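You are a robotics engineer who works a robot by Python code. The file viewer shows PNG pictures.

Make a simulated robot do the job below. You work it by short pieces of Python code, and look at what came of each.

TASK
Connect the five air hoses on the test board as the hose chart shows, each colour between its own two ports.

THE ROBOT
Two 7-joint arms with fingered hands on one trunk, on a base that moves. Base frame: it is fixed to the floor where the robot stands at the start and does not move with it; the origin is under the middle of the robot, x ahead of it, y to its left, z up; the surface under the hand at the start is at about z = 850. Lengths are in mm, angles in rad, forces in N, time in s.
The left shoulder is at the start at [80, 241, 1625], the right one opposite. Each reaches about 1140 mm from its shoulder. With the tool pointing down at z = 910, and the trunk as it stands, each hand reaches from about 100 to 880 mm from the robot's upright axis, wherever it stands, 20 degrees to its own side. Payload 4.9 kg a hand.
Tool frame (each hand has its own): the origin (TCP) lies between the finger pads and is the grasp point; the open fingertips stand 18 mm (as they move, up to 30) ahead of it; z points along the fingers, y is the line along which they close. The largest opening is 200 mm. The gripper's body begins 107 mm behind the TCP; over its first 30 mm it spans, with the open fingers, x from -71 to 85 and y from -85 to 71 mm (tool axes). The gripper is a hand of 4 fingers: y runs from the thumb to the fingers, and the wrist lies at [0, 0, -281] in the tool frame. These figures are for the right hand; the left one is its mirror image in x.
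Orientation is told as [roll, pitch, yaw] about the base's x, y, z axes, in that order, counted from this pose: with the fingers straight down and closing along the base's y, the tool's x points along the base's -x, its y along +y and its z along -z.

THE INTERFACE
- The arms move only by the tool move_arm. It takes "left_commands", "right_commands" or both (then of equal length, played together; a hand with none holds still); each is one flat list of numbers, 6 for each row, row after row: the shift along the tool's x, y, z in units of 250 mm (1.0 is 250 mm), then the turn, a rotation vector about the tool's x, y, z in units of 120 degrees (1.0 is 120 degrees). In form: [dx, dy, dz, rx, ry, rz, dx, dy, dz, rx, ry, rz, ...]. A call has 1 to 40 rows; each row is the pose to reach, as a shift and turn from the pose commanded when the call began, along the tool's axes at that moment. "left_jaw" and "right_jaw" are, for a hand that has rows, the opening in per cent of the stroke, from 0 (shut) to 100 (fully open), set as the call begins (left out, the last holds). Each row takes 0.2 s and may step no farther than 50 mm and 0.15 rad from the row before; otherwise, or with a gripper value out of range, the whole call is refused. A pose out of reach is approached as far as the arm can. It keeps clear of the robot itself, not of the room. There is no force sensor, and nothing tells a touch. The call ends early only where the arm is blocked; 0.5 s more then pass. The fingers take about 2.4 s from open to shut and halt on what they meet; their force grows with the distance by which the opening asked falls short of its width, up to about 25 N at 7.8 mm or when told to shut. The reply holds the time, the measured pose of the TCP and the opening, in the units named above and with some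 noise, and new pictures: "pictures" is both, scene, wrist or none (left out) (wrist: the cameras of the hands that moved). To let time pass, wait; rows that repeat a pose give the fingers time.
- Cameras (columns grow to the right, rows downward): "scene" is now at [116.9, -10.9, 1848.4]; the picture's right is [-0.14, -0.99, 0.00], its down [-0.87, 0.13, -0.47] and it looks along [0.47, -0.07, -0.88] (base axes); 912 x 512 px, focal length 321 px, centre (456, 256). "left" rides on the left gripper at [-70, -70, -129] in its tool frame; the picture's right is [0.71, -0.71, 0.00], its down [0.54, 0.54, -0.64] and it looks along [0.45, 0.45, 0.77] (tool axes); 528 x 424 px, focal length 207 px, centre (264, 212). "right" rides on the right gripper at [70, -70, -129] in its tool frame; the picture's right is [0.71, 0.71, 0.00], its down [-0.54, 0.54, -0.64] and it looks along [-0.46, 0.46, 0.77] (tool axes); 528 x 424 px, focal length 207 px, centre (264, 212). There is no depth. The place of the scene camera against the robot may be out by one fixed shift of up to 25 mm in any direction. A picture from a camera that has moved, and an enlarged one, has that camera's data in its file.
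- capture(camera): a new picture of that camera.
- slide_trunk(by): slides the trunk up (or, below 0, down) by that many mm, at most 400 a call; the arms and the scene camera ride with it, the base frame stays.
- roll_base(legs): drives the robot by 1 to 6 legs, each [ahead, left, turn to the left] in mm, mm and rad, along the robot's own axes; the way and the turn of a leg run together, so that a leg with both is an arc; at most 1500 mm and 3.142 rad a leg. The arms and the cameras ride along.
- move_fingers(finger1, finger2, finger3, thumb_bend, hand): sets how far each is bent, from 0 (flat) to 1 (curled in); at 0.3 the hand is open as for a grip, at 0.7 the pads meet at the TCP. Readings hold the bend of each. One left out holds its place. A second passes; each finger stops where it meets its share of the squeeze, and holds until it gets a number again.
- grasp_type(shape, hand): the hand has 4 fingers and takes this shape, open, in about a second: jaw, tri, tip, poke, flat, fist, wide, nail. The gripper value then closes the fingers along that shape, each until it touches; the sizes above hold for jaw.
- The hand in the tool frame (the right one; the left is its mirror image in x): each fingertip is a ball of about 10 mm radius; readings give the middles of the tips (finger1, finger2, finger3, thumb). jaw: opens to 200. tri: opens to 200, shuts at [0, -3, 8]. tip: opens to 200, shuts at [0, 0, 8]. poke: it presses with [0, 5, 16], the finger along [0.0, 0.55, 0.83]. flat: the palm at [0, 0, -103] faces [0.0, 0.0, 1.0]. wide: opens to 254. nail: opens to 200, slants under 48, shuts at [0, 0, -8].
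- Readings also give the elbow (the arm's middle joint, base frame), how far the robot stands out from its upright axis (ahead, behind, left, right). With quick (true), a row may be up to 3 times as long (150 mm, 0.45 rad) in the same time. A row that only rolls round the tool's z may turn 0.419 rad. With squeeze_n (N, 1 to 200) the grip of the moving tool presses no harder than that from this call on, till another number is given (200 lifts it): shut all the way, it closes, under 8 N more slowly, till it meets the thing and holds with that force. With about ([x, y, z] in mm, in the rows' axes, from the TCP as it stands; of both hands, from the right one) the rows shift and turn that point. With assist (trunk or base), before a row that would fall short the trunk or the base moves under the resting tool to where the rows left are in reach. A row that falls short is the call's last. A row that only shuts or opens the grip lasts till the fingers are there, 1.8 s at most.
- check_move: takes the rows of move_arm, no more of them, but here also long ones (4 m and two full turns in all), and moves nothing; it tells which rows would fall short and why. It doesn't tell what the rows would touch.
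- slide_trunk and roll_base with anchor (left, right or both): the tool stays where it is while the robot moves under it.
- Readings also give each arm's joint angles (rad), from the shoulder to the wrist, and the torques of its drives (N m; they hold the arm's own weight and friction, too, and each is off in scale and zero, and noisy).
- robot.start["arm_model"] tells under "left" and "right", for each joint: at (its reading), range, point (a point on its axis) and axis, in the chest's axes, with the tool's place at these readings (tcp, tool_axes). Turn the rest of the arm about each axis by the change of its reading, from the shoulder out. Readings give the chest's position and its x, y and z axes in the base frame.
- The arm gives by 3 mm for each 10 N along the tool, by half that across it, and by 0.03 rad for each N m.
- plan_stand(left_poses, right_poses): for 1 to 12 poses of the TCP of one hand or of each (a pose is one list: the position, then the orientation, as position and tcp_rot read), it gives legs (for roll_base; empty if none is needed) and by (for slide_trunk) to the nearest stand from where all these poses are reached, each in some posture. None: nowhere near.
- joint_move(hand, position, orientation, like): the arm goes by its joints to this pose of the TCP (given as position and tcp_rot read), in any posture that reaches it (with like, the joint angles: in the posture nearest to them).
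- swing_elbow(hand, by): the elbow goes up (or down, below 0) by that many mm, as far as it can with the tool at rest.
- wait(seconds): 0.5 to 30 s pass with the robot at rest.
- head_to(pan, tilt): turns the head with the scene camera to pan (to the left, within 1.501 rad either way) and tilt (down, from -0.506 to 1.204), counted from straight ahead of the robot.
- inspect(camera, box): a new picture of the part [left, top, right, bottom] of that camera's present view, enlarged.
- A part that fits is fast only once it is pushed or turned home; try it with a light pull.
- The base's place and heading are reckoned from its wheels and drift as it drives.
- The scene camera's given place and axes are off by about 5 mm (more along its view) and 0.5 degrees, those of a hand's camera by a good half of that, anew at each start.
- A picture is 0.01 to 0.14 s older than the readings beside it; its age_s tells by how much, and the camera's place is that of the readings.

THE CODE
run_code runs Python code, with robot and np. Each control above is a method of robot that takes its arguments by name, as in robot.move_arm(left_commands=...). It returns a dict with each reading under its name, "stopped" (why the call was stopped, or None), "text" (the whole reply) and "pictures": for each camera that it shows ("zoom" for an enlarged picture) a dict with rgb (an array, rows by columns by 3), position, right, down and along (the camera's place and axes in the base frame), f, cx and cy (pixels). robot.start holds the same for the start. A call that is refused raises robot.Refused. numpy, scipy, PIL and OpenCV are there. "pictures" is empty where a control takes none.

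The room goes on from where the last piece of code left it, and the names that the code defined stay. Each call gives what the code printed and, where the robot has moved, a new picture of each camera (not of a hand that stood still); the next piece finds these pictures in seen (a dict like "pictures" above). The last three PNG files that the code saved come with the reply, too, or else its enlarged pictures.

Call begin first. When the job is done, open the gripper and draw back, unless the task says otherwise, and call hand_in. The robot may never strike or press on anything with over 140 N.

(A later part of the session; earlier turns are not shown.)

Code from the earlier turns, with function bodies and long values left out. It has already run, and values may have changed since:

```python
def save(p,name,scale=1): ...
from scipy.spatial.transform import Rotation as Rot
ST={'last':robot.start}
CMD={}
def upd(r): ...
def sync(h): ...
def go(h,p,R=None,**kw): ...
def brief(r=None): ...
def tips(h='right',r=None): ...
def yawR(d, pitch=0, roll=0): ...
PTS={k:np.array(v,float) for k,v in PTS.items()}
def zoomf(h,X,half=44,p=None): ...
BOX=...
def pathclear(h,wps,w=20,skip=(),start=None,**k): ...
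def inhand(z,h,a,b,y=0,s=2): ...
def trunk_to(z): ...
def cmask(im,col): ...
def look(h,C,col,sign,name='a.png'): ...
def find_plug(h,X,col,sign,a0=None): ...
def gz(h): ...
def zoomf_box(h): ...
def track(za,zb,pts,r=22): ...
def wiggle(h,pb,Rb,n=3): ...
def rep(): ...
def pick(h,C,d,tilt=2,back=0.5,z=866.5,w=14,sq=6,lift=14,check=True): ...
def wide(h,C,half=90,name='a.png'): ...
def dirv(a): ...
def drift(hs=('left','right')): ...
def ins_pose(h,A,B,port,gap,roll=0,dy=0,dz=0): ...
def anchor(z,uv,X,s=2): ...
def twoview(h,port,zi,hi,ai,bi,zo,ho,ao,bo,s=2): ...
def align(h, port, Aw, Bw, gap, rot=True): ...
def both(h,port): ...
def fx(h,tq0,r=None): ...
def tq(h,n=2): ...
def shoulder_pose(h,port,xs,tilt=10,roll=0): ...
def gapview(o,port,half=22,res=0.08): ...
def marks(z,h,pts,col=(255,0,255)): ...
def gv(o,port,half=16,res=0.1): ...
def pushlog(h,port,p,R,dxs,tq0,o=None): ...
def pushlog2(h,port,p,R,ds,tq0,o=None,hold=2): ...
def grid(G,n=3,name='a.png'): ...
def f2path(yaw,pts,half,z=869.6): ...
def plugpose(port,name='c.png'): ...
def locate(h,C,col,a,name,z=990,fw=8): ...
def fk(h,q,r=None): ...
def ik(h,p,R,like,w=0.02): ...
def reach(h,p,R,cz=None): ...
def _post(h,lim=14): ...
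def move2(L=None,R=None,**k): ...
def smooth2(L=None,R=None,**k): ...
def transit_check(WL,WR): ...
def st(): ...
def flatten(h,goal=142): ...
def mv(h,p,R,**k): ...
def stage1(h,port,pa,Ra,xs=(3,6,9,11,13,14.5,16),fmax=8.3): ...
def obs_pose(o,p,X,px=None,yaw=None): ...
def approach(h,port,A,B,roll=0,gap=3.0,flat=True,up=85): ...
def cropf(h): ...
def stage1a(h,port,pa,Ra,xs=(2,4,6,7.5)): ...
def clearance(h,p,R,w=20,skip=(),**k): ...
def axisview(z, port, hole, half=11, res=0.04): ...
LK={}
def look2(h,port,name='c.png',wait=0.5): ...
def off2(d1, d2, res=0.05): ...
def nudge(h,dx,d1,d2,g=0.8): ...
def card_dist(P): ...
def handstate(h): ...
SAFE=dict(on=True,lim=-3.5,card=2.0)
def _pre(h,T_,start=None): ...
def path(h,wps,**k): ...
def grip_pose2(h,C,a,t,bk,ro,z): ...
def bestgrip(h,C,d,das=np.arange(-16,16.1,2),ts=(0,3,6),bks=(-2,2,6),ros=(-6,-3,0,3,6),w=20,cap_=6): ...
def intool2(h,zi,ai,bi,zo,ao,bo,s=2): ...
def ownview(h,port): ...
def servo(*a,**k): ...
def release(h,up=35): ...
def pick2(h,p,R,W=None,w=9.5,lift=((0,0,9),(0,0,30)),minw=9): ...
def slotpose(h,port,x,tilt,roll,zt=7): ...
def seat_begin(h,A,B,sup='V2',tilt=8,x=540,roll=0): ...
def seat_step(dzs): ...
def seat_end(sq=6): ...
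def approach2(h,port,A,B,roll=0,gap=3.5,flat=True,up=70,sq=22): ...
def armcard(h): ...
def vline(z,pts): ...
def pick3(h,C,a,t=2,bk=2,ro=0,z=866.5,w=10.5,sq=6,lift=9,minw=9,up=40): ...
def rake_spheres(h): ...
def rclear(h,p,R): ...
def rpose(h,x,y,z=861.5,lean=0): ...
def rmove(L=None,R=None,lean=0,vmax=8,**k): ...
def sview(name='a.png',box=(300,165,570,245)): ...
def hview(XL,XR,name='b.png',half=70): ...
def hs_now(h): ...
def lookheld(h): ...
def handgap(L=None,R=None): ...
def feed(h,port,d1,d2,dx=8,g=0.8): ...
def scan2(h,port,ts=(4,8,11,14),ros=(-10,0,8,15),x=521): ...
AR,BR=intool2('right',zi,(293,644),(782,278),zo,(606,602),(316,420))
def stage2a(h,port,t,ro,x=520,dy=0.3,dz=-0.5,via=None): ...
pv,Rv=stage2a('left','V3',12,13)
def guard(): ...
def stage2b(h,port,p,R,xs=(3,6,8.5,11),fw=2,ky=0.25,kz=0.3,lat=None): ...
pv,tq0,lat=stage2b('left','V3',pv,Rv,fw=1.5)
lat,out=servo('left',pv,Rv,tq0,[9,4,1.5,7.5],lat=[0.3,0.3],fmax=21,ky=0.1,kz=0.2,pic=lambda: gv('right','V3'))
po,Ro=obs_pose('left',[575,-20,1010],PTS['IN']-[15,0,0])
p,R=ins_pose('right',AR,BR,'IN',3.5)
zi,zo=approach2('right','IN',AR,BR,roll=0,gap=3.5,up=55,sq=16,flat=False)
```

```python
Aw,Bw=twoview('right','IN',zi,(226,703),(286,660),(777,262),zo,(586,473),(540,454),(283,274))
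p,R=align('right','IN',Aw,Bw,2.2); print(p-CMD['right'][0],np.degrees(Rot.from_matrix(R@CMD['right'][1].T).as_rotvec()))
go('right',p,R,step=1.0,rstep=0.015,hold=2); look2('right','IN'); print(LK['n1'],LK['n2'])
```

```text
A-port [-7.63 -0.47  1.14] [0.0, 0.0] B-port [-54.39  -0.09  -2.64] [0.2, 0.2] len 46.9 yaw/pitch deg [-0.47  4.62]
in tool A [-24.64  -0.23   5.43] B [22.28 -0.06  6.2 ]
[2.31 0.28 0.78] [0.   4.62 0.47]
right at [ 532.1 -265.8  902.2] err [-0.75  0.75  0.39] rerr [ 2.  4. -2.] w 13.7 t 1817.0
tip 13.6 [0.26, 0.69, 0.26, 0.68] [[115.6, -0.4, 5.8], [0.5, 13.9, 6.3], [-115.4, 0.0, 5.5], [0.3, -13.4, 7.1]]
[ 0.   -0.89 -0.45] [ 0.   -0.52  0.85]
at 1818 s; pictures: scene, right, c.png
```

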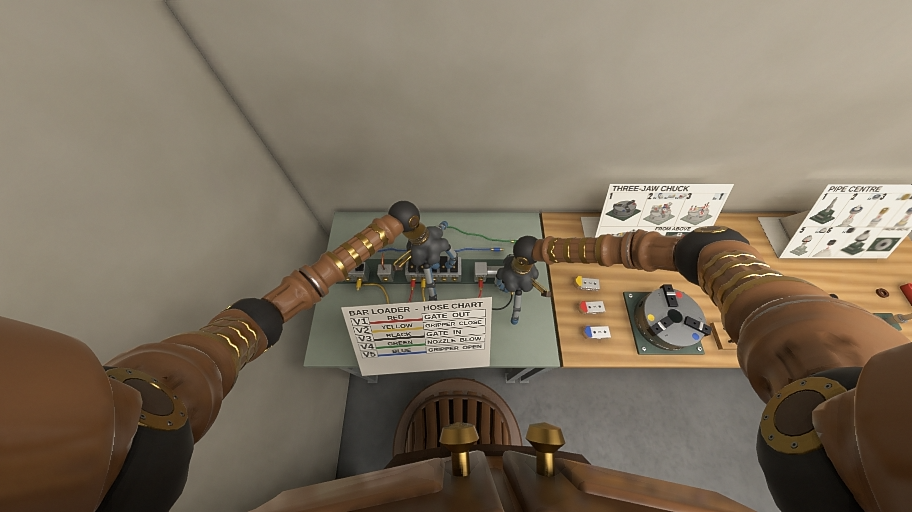

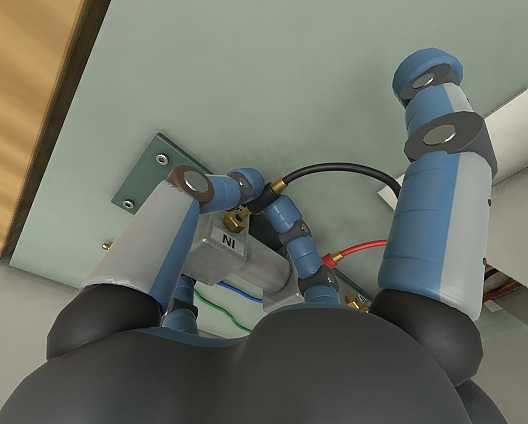

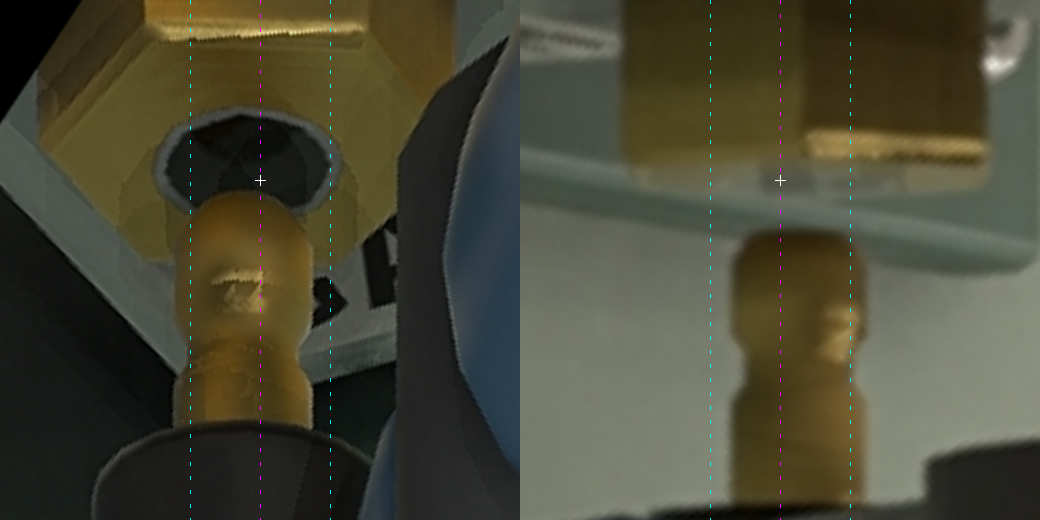

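```python
pv,Rv,tq0=feed('right','IN',-4,-6); save(LK['zi'],'b.png')
```

```text
off [ 0.31 -0.16]
right at [ 539.  -267.   902.9] err [-1.85 -0.21  0.95] rerr [ 1.  5. -2.] w 13.6 t 1820.6
[3.07 0.69 0.64]
tip 13.6 [0.26, 0.69, 0.26, 0.68] [[115.6, -0.4, 5.8], [0.5, 13.9, 6.3], [-115.4, 0.0, 5.5], [0.3, -13.4, 7.1]]
at 1821 s; pictures: scene, right, c.png, b.png
```

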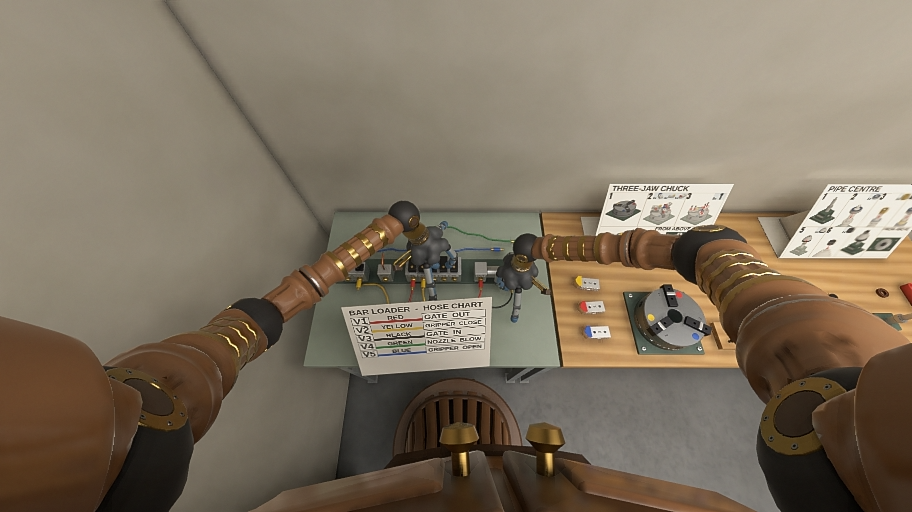

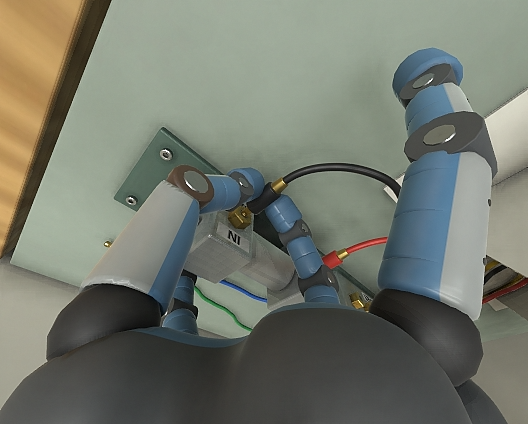

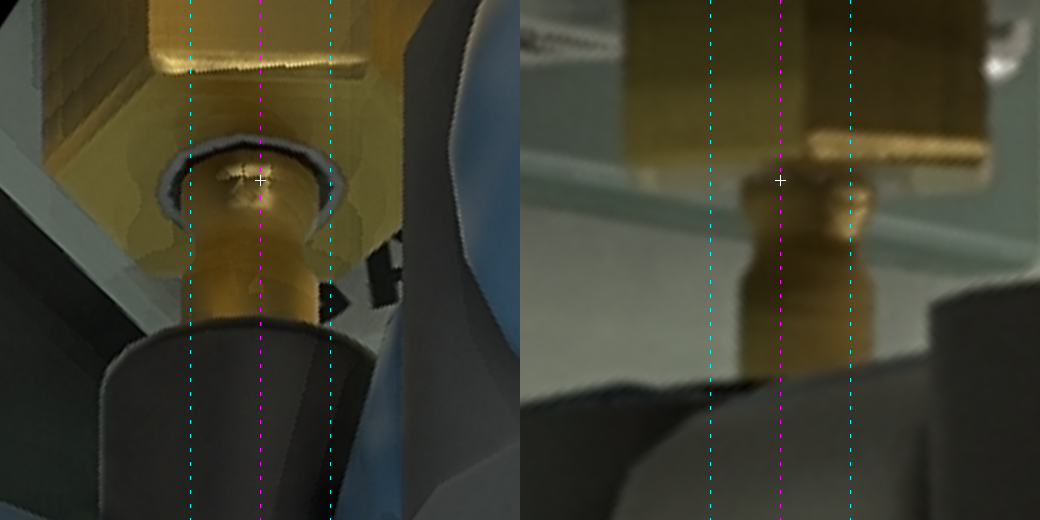

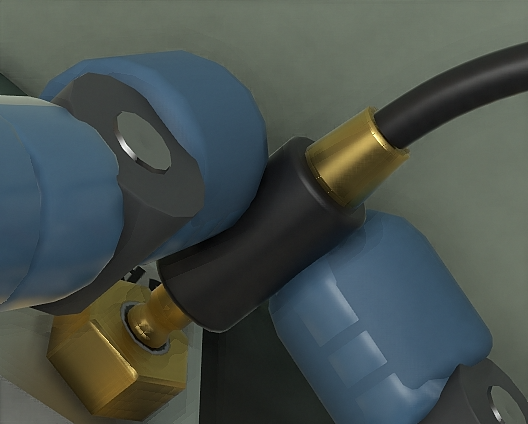

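```python
SAFE['on']=False
try: go('right',pv+[9,0,0],Rv,jaw=0,squeeze_n=27,hold=2,verbose=False)
finally: SAFE['on']=True
tips('right')
lat,out=servo('right',pv,Rv,tq0,[12,14.5,17,19,21,23],fmax=19,ky=0.4,kz=0.3,pic=lambda: ownview('right','IN'))
grid(out,6,'a.png'); save(gz('right'),'b.png')
```

```text
tip 14.5 [0.26, 0.69, 0.26, 0.67] [[115.6, -0.4, 5.8], [0.5, 13.9, 6.3], [-115.4, 0.0, 5.5], [0.3, -13.4, 7.1]]
dx 12 lat [0. 0.] trav [9.2 0.1 0.2] F [4.7 1.2 0. ] tips [ 0.5 13.9  6.3] [  0.3 -13.4   7.1] mid [ 541.5 -266.5  895.4]
dx 14.5 lat [-0.5  0. ] trav [ 9.8 -0.1 -1.8] F [ 7.4  1.5 -1. ] tips [ 0.5 13.9  6.3] [  0.3 -13.4   7.1] mid [ 542.1 -266.7  893.4]
dx 17 lat [-1.1  0. ] trav [11.5 -1.3 -1.9] F [11.4  1.3  0.2] tips [ 1.8 13.6  6.1] [  0.3 -13.4   7.1] mid [ 543.1 -268.   893.4]
dx 19 lat [-1.6  0. ] trav [13.4 -0.9 -1.4] F [13.2  2.1 -1.1] tips [ 1.8 13.6  6.1] [  0.3 -13.4   7.1] mid [ 545.  -267.6  893.9]
dx 21 lat [-2.4  0.3] trav [13.4 -2.  -0.2] F [15.7  0.2 -0.6] tips [ 1.8 13.6  6.1] [  0.3 -13.4   7.1] mid [ 545.  -268.7  895.1]
dx 23 lat [-2.4  0.3] trav [14.4 -1.2 -1.6] F [17.9  0.8 -1.1] tips [ 1.8 13.6  6.1] [  0.3 -13.4   7.1] mid [ 546.  -267.9  893.7]
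at 1828 s; pictures: scene, right, a.png, b.png
```

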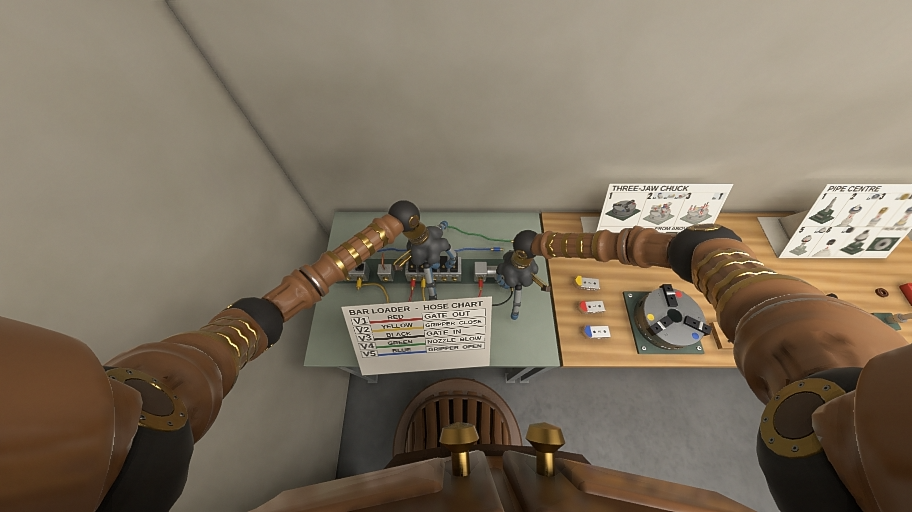

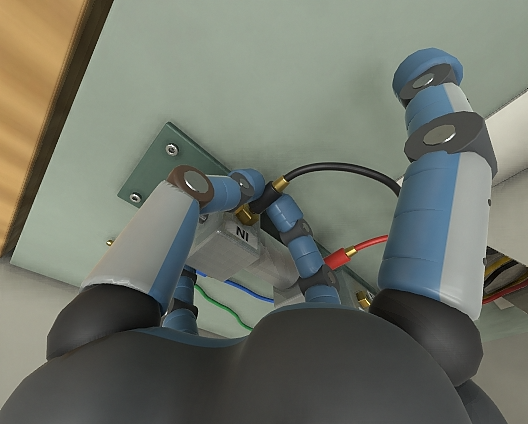

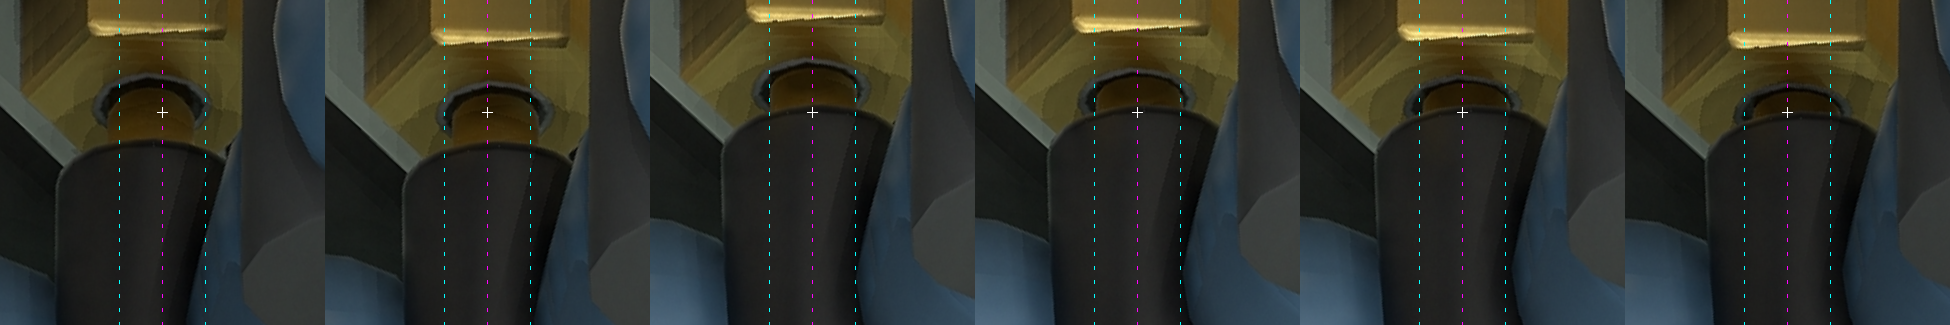

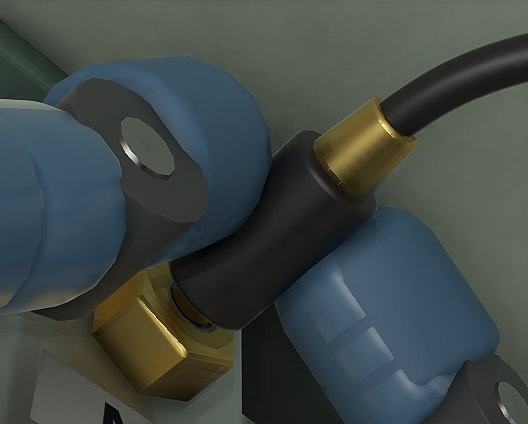

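```python
lat,out=servo('right',pv,Rv,tq0,[24,25.5],lat=[-2.4,1.4],fmax=22,ky=0.4,kz=0.3,pic=lambda: ownview('right','IN'))
grid(out,4,'a.png'); save(zoomf('left',PTS['IN']-[12,0,0],44),'b.png',2)
```

```text
dx 24 lat [-2.4  1.4] trav [17.5 -0.8 -1.3] F [12.4 -0.1  2.6] tips [ 1.4 14.1  5.8] [  0.3 -13.4   7.1] mid [ 549.3 -267.2  894.2]
dx 25.5 lat [-2.4  0.6] trav [17.8 -0.6 -1.5] F [16.3  0.8 -0.5] tips [ 1.4 14.1  5.8] [  0.3 -13.4   7.1] mid [ 549.6 -267.   894. ]
at 1830 s; pictures: scene, right, a.png, b.png
```

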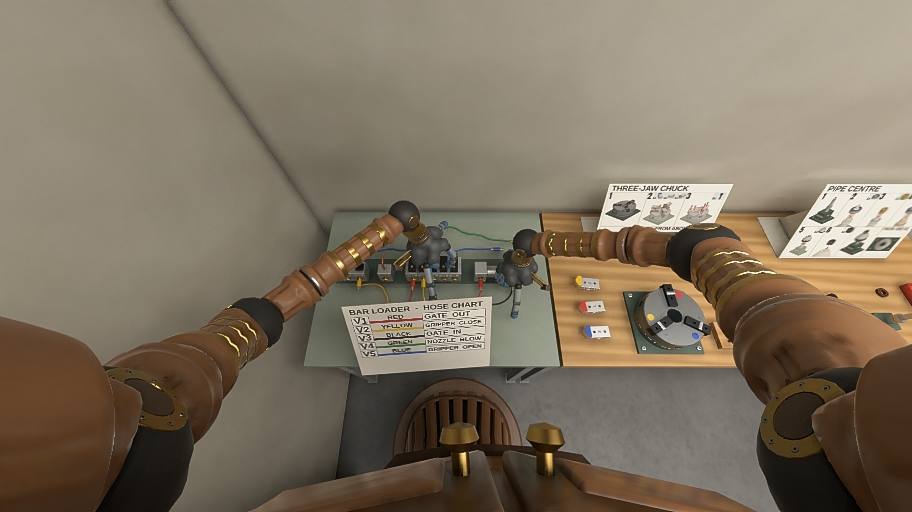

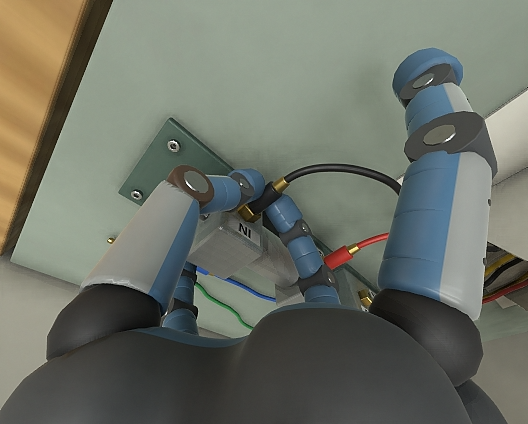

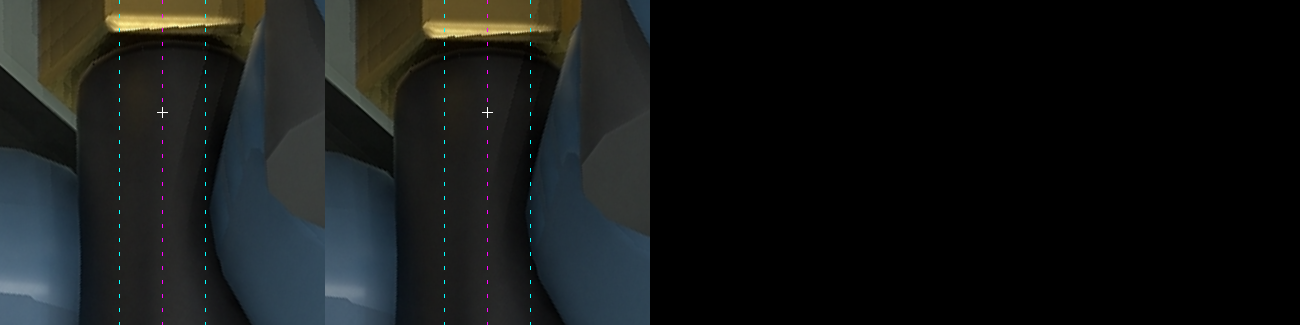

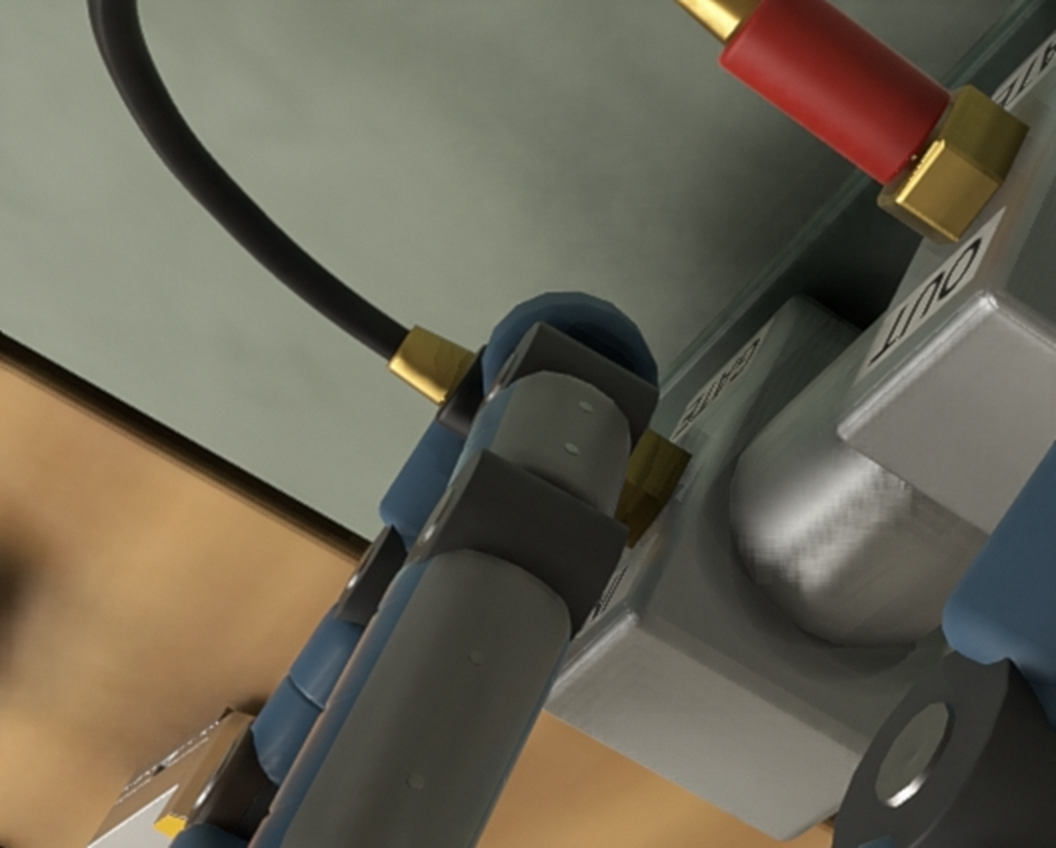

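```python
lat,out=servo('right',pv,Rv,tq0,[18,13,10.5,16],lat=[-0.5,0],fmax=22,ky=0.4,kz=0.3,pic=lambda: ownview('right','IN'))
grid(out,4,'a.png'); release('right',up=45); BOX['plugIN']=(525,562,-275,-259,888,904)
smooth2(R=([545,-290,1010],yawR(0))); plugpose('IN'); plugpose('V3','b.png')
```

```text
dx 18 lat [-0.5  0. ] trav [15.7 -0.7 -0.1] F [3.6 0.4 1.9] tips [ 0.1 13.6  6.1] [  0.3 -13.4   7.1] mid [ 548.2 -267.4  895.2]
dx 13 lat [-0.5 -0.6] trav [15.7  0.1  0.4] F [-4.9 -1.5 -0.6] tips [-0.5 13.9  5.7] [ -0.3 -13.6   7.1] mid [ 548.8 -266.5  895.9]
dx 10.5 lat [ 0.1 -0.6] trav [12.  -0.6 -0.6] F [-8.  -1.5  2.5] tips [-1.4 13.9  5.9] [ -0.3 -13.6   7.1] mid [ 545.6 -267.2  894.8]
dx 16 lat [ 0.7 -1.3] trav [15.4 -0.6 -2.3] F [ 1.9  1.3 -2.3] tips [-1.2 13.6  5.9] [ -0.3 -13.6   7.1] mid [ 548.8 -267.4  893.1]
[-33.06 359.07 220.61] [-72.17 -95.47 245.05]
[-33.06  79.1  220.61] [ -72.17 -375.44  245.05]
at 1842 s; pictures: scene, right, a.png, c.png, b.png
```

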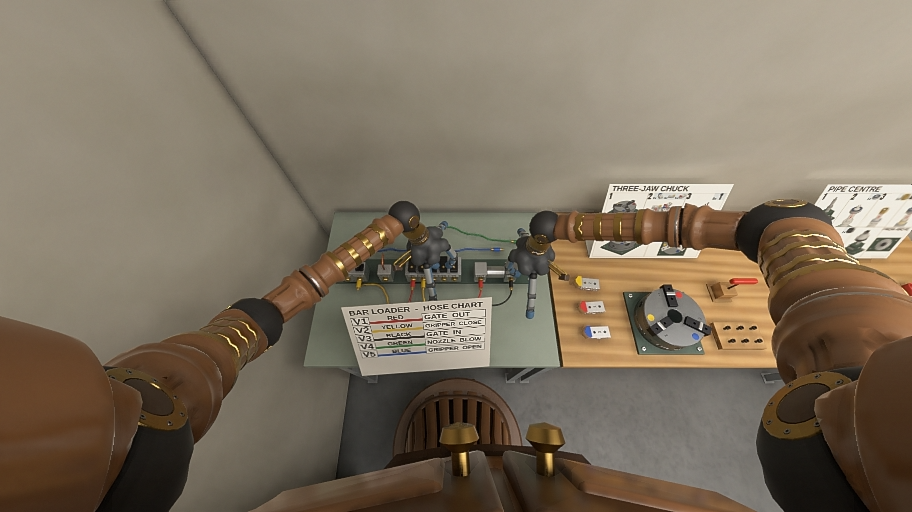

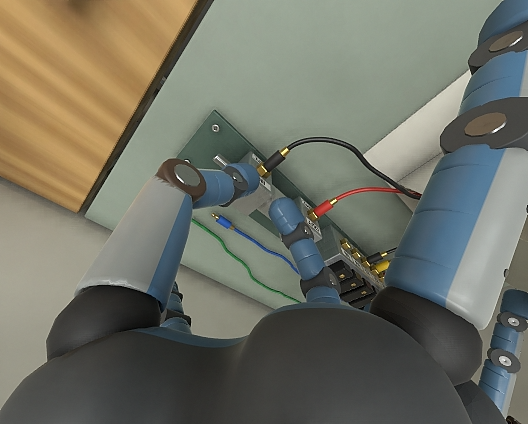

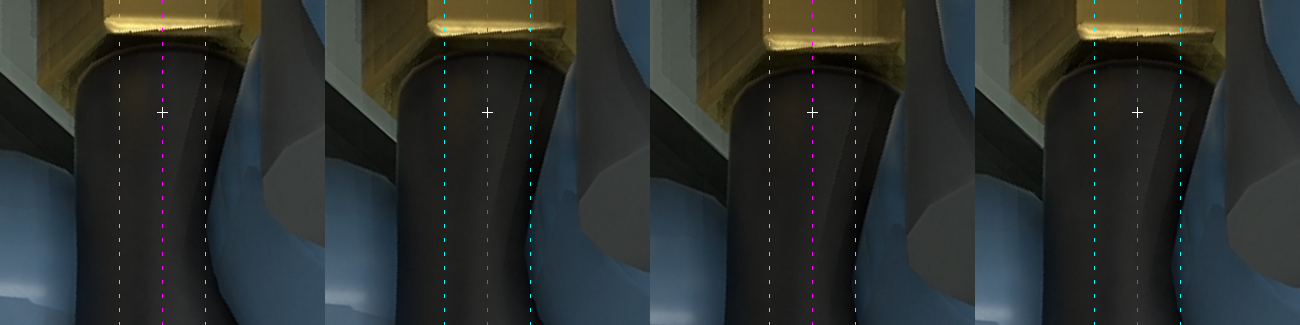

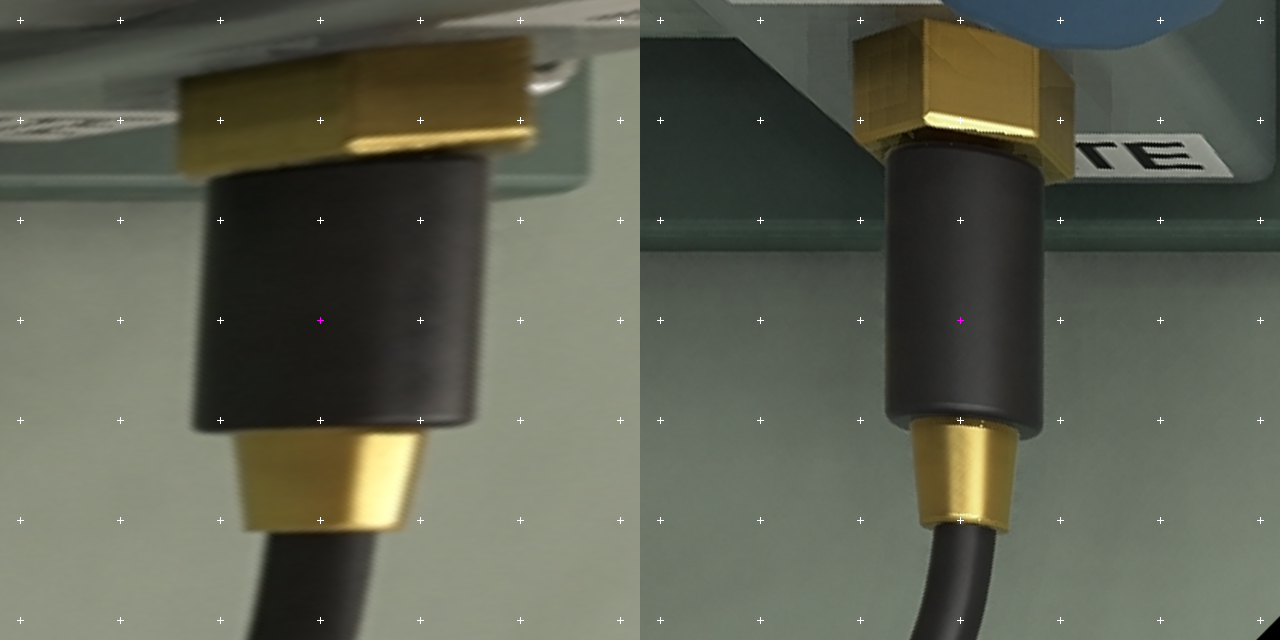

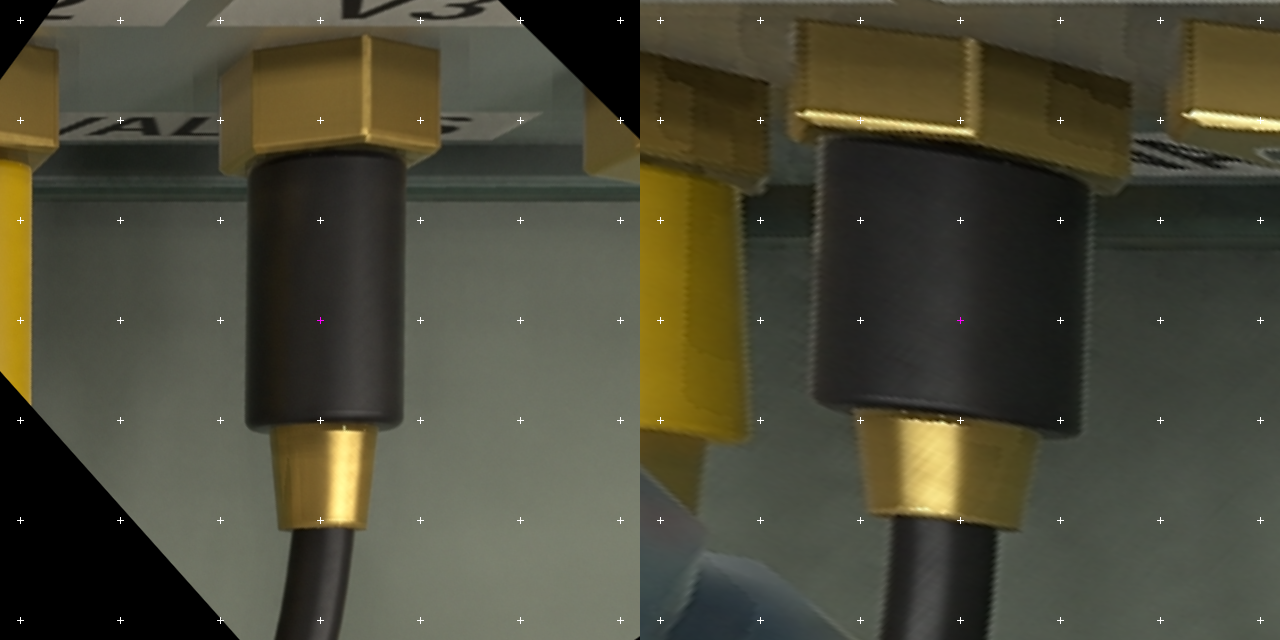

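```python
WL=[([575,100,1060],yawR(-160)),([600,200,1090],yawR(-125)),([680,270,1080],yawR(-85))]
WR=[([575,-290,1060],yawR(-20)),([610,-300,1090],yawR(-55)),([680,-320,1080],yawR(-90))]
print(pathclear('left',WL),pathclear('right',WR))
for l,r_ in zip(WL,WR): move2(L=l,R=r_,verbose=False)
move2(L=([745,272,1030],yawR(-75)),R=([745,-325,1030],yawR(-92)))
trunk_to(1600); print(armcard('left'))
CL,dL=locate('left',[756,271],'green',111,'a.png',z=980); CR,dR=locate('right',[752,-325],'green',-92,'b.png',z=980); brief()
```

```text
[(36.9, 'card', 'f1'), (37.7, 'coil', 'th'), (58.6, 'man', 'th'), (79.9, 'hexV3', 'th')] [(59.1, 'card', 'f1'), (69.9, 'cylI', 'f2'), (87.0, 'hexIN', 'f2'), (87.5, 'plugIN', 'f2')]
left at [ 746.2  271.3 1028. ] err [ 1.2 -0.7 -2. ] rerr [-6. -2. -4.] elbow [343.8, 317.3, 1432.3] q [ 0.65  0.7  -1.09  0.94  0.63 -1.36  0.43]
right at [ 743.3 -325.5 1030.7] err [-1.7 -0.5  0.7] rerr [ 0.  4. -0.] elbow [404.5, -490.0, 1501.8] q [ 0.59  0.96 -1.72  1.    1.1  -1.15  0.59]
left_elbow [336.7, 356.7, 1291.2]; right_elbow [409.3, -554.9, 1409.6]; stands out [822.0, 300.0, 526.0, 565.0]; robot x, y, heading [1.8, -81.2, 0.001]; chest position [8.3, -77.6, 1601.1]; 
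139.1
left green centre [747.12 269.88 857.5 ] dir 113.0 score 0.98
right green centre [ 744.88 -311.88  857.5 ] dir -95.5 score 0.99
left_elbow [337.3, 345.7, 1283.7]; right_elbow [404.9, -538.3, 1385.2]; stands out [827.0, 300.0, 511.0, 545.0]; robot x, y, heading [1.8, -81.2, 0.001]; chest position [8.2, -77.6, 1601.1];
at 1861 s; pictures: scene, right, left, a.png, b.png
```

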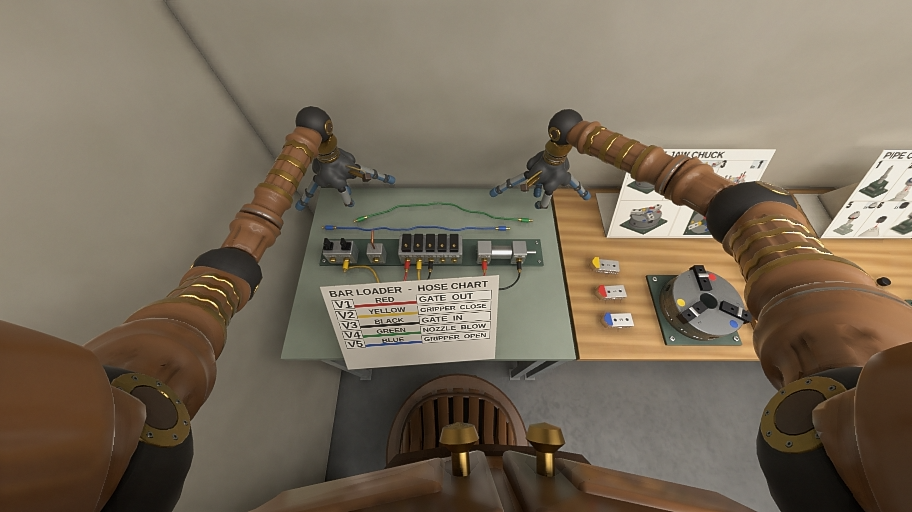

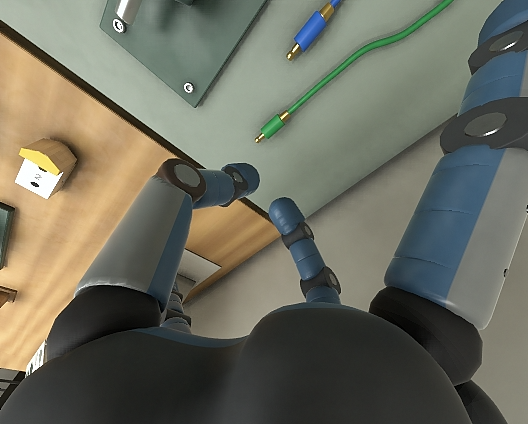

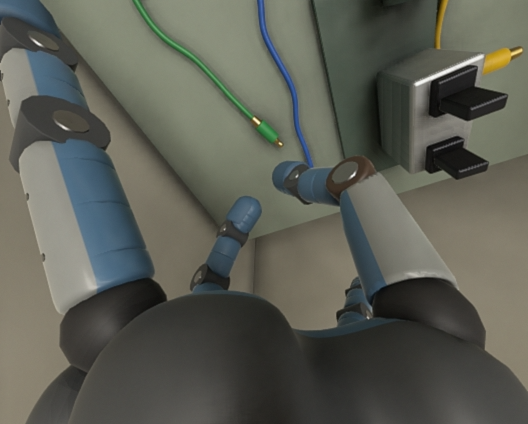

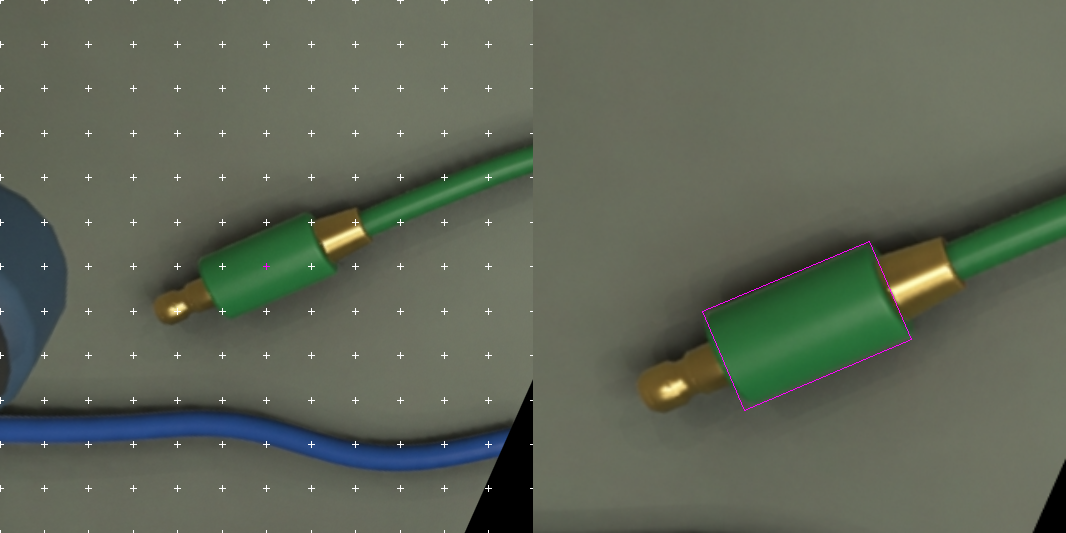

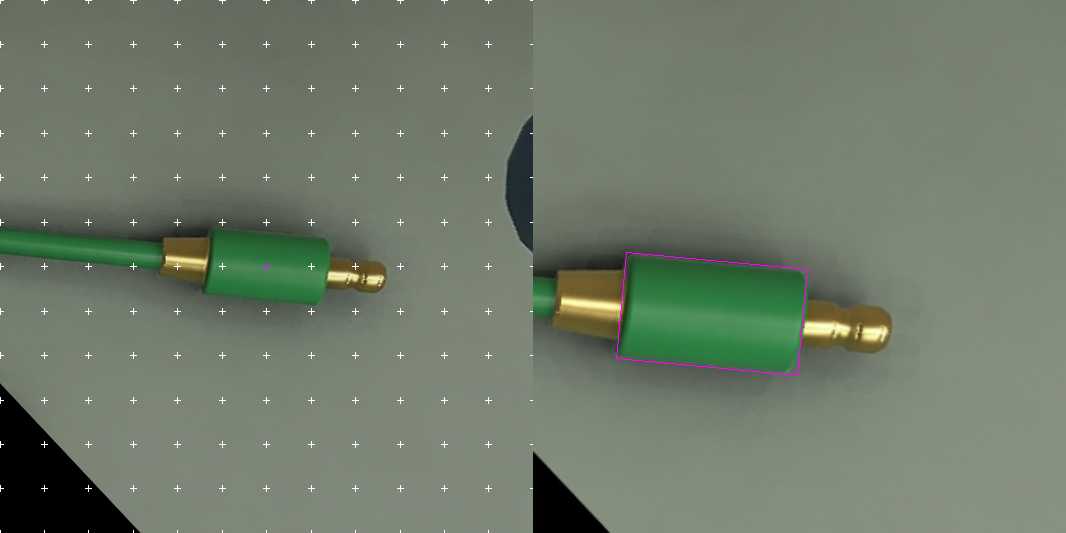

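```python
pL,RL=pick3('left',CL,113,t=3,bk=2,w=10.5,lift=14); print(armcard('left'))
pR,RR=pick3('right',CR,-95.5,bk=2,w=10.5)
smooth2(L=(pL+[3,-6,30],RL),R=(pR+[2,5,30],RR),vmax=8)
smooth2(L=([755,255,975],yawR(-85)),R=([755,-305,975],yawR(-92)),vmax=12,wmax=0.07)
upd(robot.slide_trunk(by=1760-ST['last']['chest position'][2])); upd(robot.wait(seconds=0.5)); sync('left'); sync('right'); print(CMD['left'][0],CMD['right'][0]); tips('left'); tips('right'); brief()
WL=[([640,290,1125],yawR(-90)),([555,300,1115],yawR(-95)),([534,240,1095],yawR(-130)),([537,150,1050],yawR(-160)),([537,100,1000],yawR(-180))]
WR=[([640,-270,1125],yawR(-90)),([555,-255,1115],yawR(-85)),([540,-220,1095],yawR(-50)),([540,-185,1050],yawR(-20)),([540,-170,1000],yawR(0))]
transit_check(WL,WR); grid([np.asarray(gz(h)['rgb']) for h in ('left','right')],2,'a.png')
```

```text
left [748.07 267.65 866.49] 817 [(32.1, 'plate', 'f3'), (56.3, 'tube', 'cam')]
left at [750.  267.8 868.9] err [1.93 0.15 2.41] rerr [-3. -0. -4.] elbow [355.0, 304.0, 1276.9] q [ 0.59  0.72 -1.07  0.9   0.59 -1.37  0.59]
[ 1.9 -0.3 -9.2]
tip 9.6 [0.18, 0.68, 0.2, 0.68] [[-127.6, 0.2, 1.2], [-0.2, 14.3, 8.1], [123.7, 0.1, 3.3], [-0.4, -13.7, 8.0]]
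tip 9.4 [0.23, 0.68, 0.24, 0.68] [[-118.7, -0.9, 5.4], [1.1, 13.9, 7.6], [118.0, 0.8, 5.4], [-0.4, -13.7, 8.0]]
88.4
right [ 745.09 -309.61  866.5 ] 805 [(33.2, 'plate', 'th'), (47.7, 'cylI', 'th')]
right at [ 744.5 -309.8  870.2] err [-0.59 -0.19  3.7 ] rerr [-1.  4. -0.] elbow [414.2, -470.1, 1343.1] q [ 0.54  0.97 -1.71  0.98  1.08 -1.17  0.69]
[-0.5  0.3 -7.7]
tip 12.1 [0.24, 0.69, 0.25, 0.67] [[118.1, 0.1, 6.3], [-0.8, 13.8, 7.4], [-117.0, 0.3, 6.0], [0.5, -15.6, 7.2]]
tip 11.7 [0.26, 0.68, 0.27, 0.67] [[116.1, 0.4, 5.3], [0.4, 15.6, 8.4], [-114.9, 0.4, 5.9], [0.8, -15.3, 7.9]]
[ 754.6  256.3 1134.5] [ 755.4 -305.  1135.1]
tip 9.4 [0.25, 0.68, 0.26, 0.68] [[-117.3, 0.2, 6.4], [-0.1, 14.3, 8.7], [115.9, 0.0, 5.5], [-0.4, -13.7, 8.0]]
tip 11.7 [0.26, 0.68, 0.27, 0.67] [[116.1, 0.4, 5.3], [0.4, 15.6, 8.4], [-114.9, 0.4, 5.9], [0.8, -15.3, 7.9]]
left_elbow [341.1, 349.0, 1447.5]; right_elbow [418.2, -523.0, 1547.1]; stands out [827.0, 300.0, 514.0, 529.0]; robot x, y, heading [1.8, -81.2, 0.001]; chest position [9.6, -79.1, 1758.1]; 
L [(26.5, 'card', 'f1'), (38.2, 'coil', 'f3'), (44.8, 'tube', 'f3'), (57.1, 'man', 'f3')]
R [(10.2, 'card', 'f1'), (62.7, 'backwall', 'palm'), (62.9, 'cylO', 'f2'), (77.5, 'plugOUT', 'f2')]
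at 1891 s; pictures: scene, right, left, a.png
```

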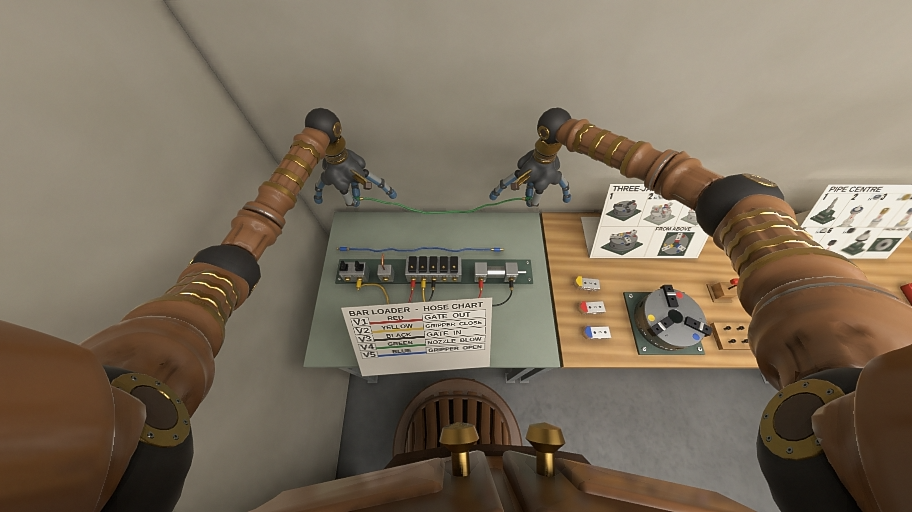

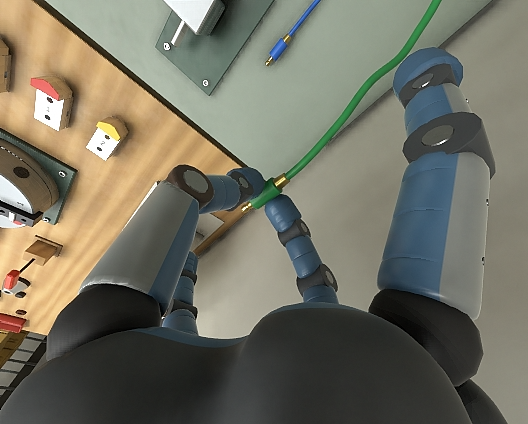

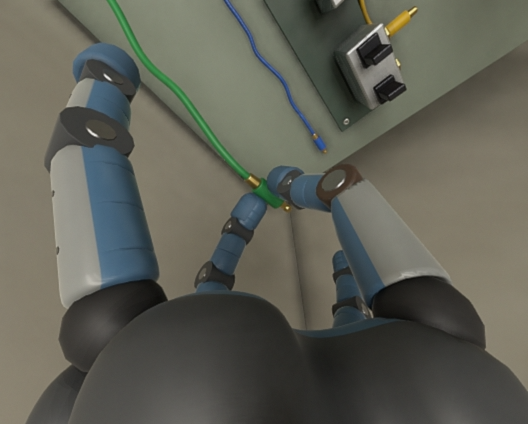

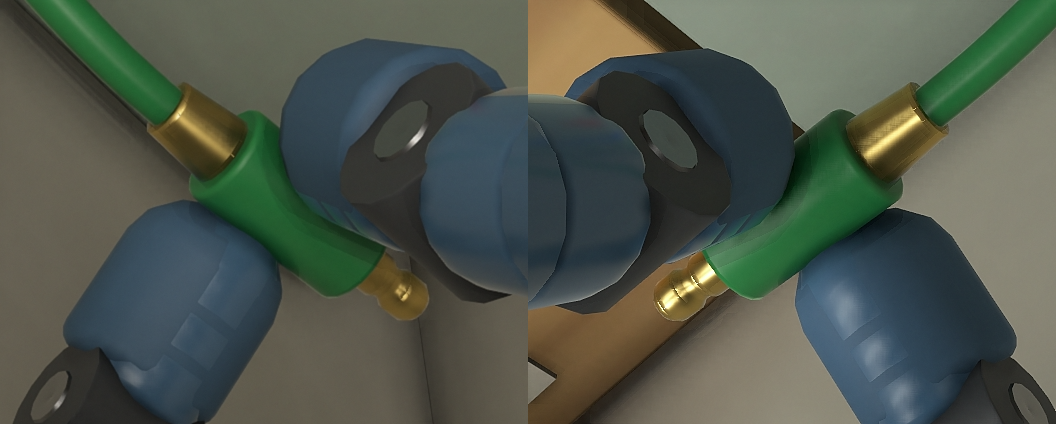

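```python
WR=[([640,-270,1125],yawR(-90)),([555,-255,1115],yawR(-85)),([545,-220,1090],yawR(-50)),([548,-185,1045],yawR(-20)),([545,-170,990],yawR(0))]
WL[-1]=([540,100,1000],yawR(-180))
transit_check(WL,WR)
for l,r_ in list(zip(WL,WR)):
    smooth2(L=l,R=r_,vmax=15,wmax=0.075); print(ST['last']['left_elbow'],ST['last']['left_gripper_width'],ST['last']['right_gripper_width'])
zl=gz('left'); zr=gz('right'); save(zl,'a.png',2); save(zr,'b.png',2); tips('left'); tips('right')
```

```text
L [(26.5, 'card', 'f1'), (39.3, 'coil', 'f3'), (45.1, 'tube', 'f3'), (57.6, 'man', 'f3')]
R [(19.4, 'card', 'f1'), (51.7, 'cylO', 'f2'), (62.7, 'backwall', 'palm'), (67.4, 'hexOUT', 'f2')]
[226.6, 363.5, 1385.2] 9.4 11.6
[143.9, 345.7, 1353.5] 9.4 11.6
[137.6, 375.3, 1367.5] 9.4 11.6
[181.5, 372.2, 1374.3] 9.4 11.6
[223.1, 355.0, 1379.9] 9.4 11.6
tip 9.4 [0.25, 0.68, 0.26, 0.68] [[-117.3, 0.2, 6.4], [-0.4, 14.2, 8.3], [115.9, 0.0, 5.5], [-0.4, -13.7, 8.0]]
tip 11.6 [0.26, 0.69, 0.27, 0.67] [[116.1, 0.4, 5.3], [0.4, 15.6, 8.4], [-114.9, 0.4, 5.9], [-0.3, -14.7, 7.2]]
at 1906 s; pictures: scene, right, left, a.png, b.png
```

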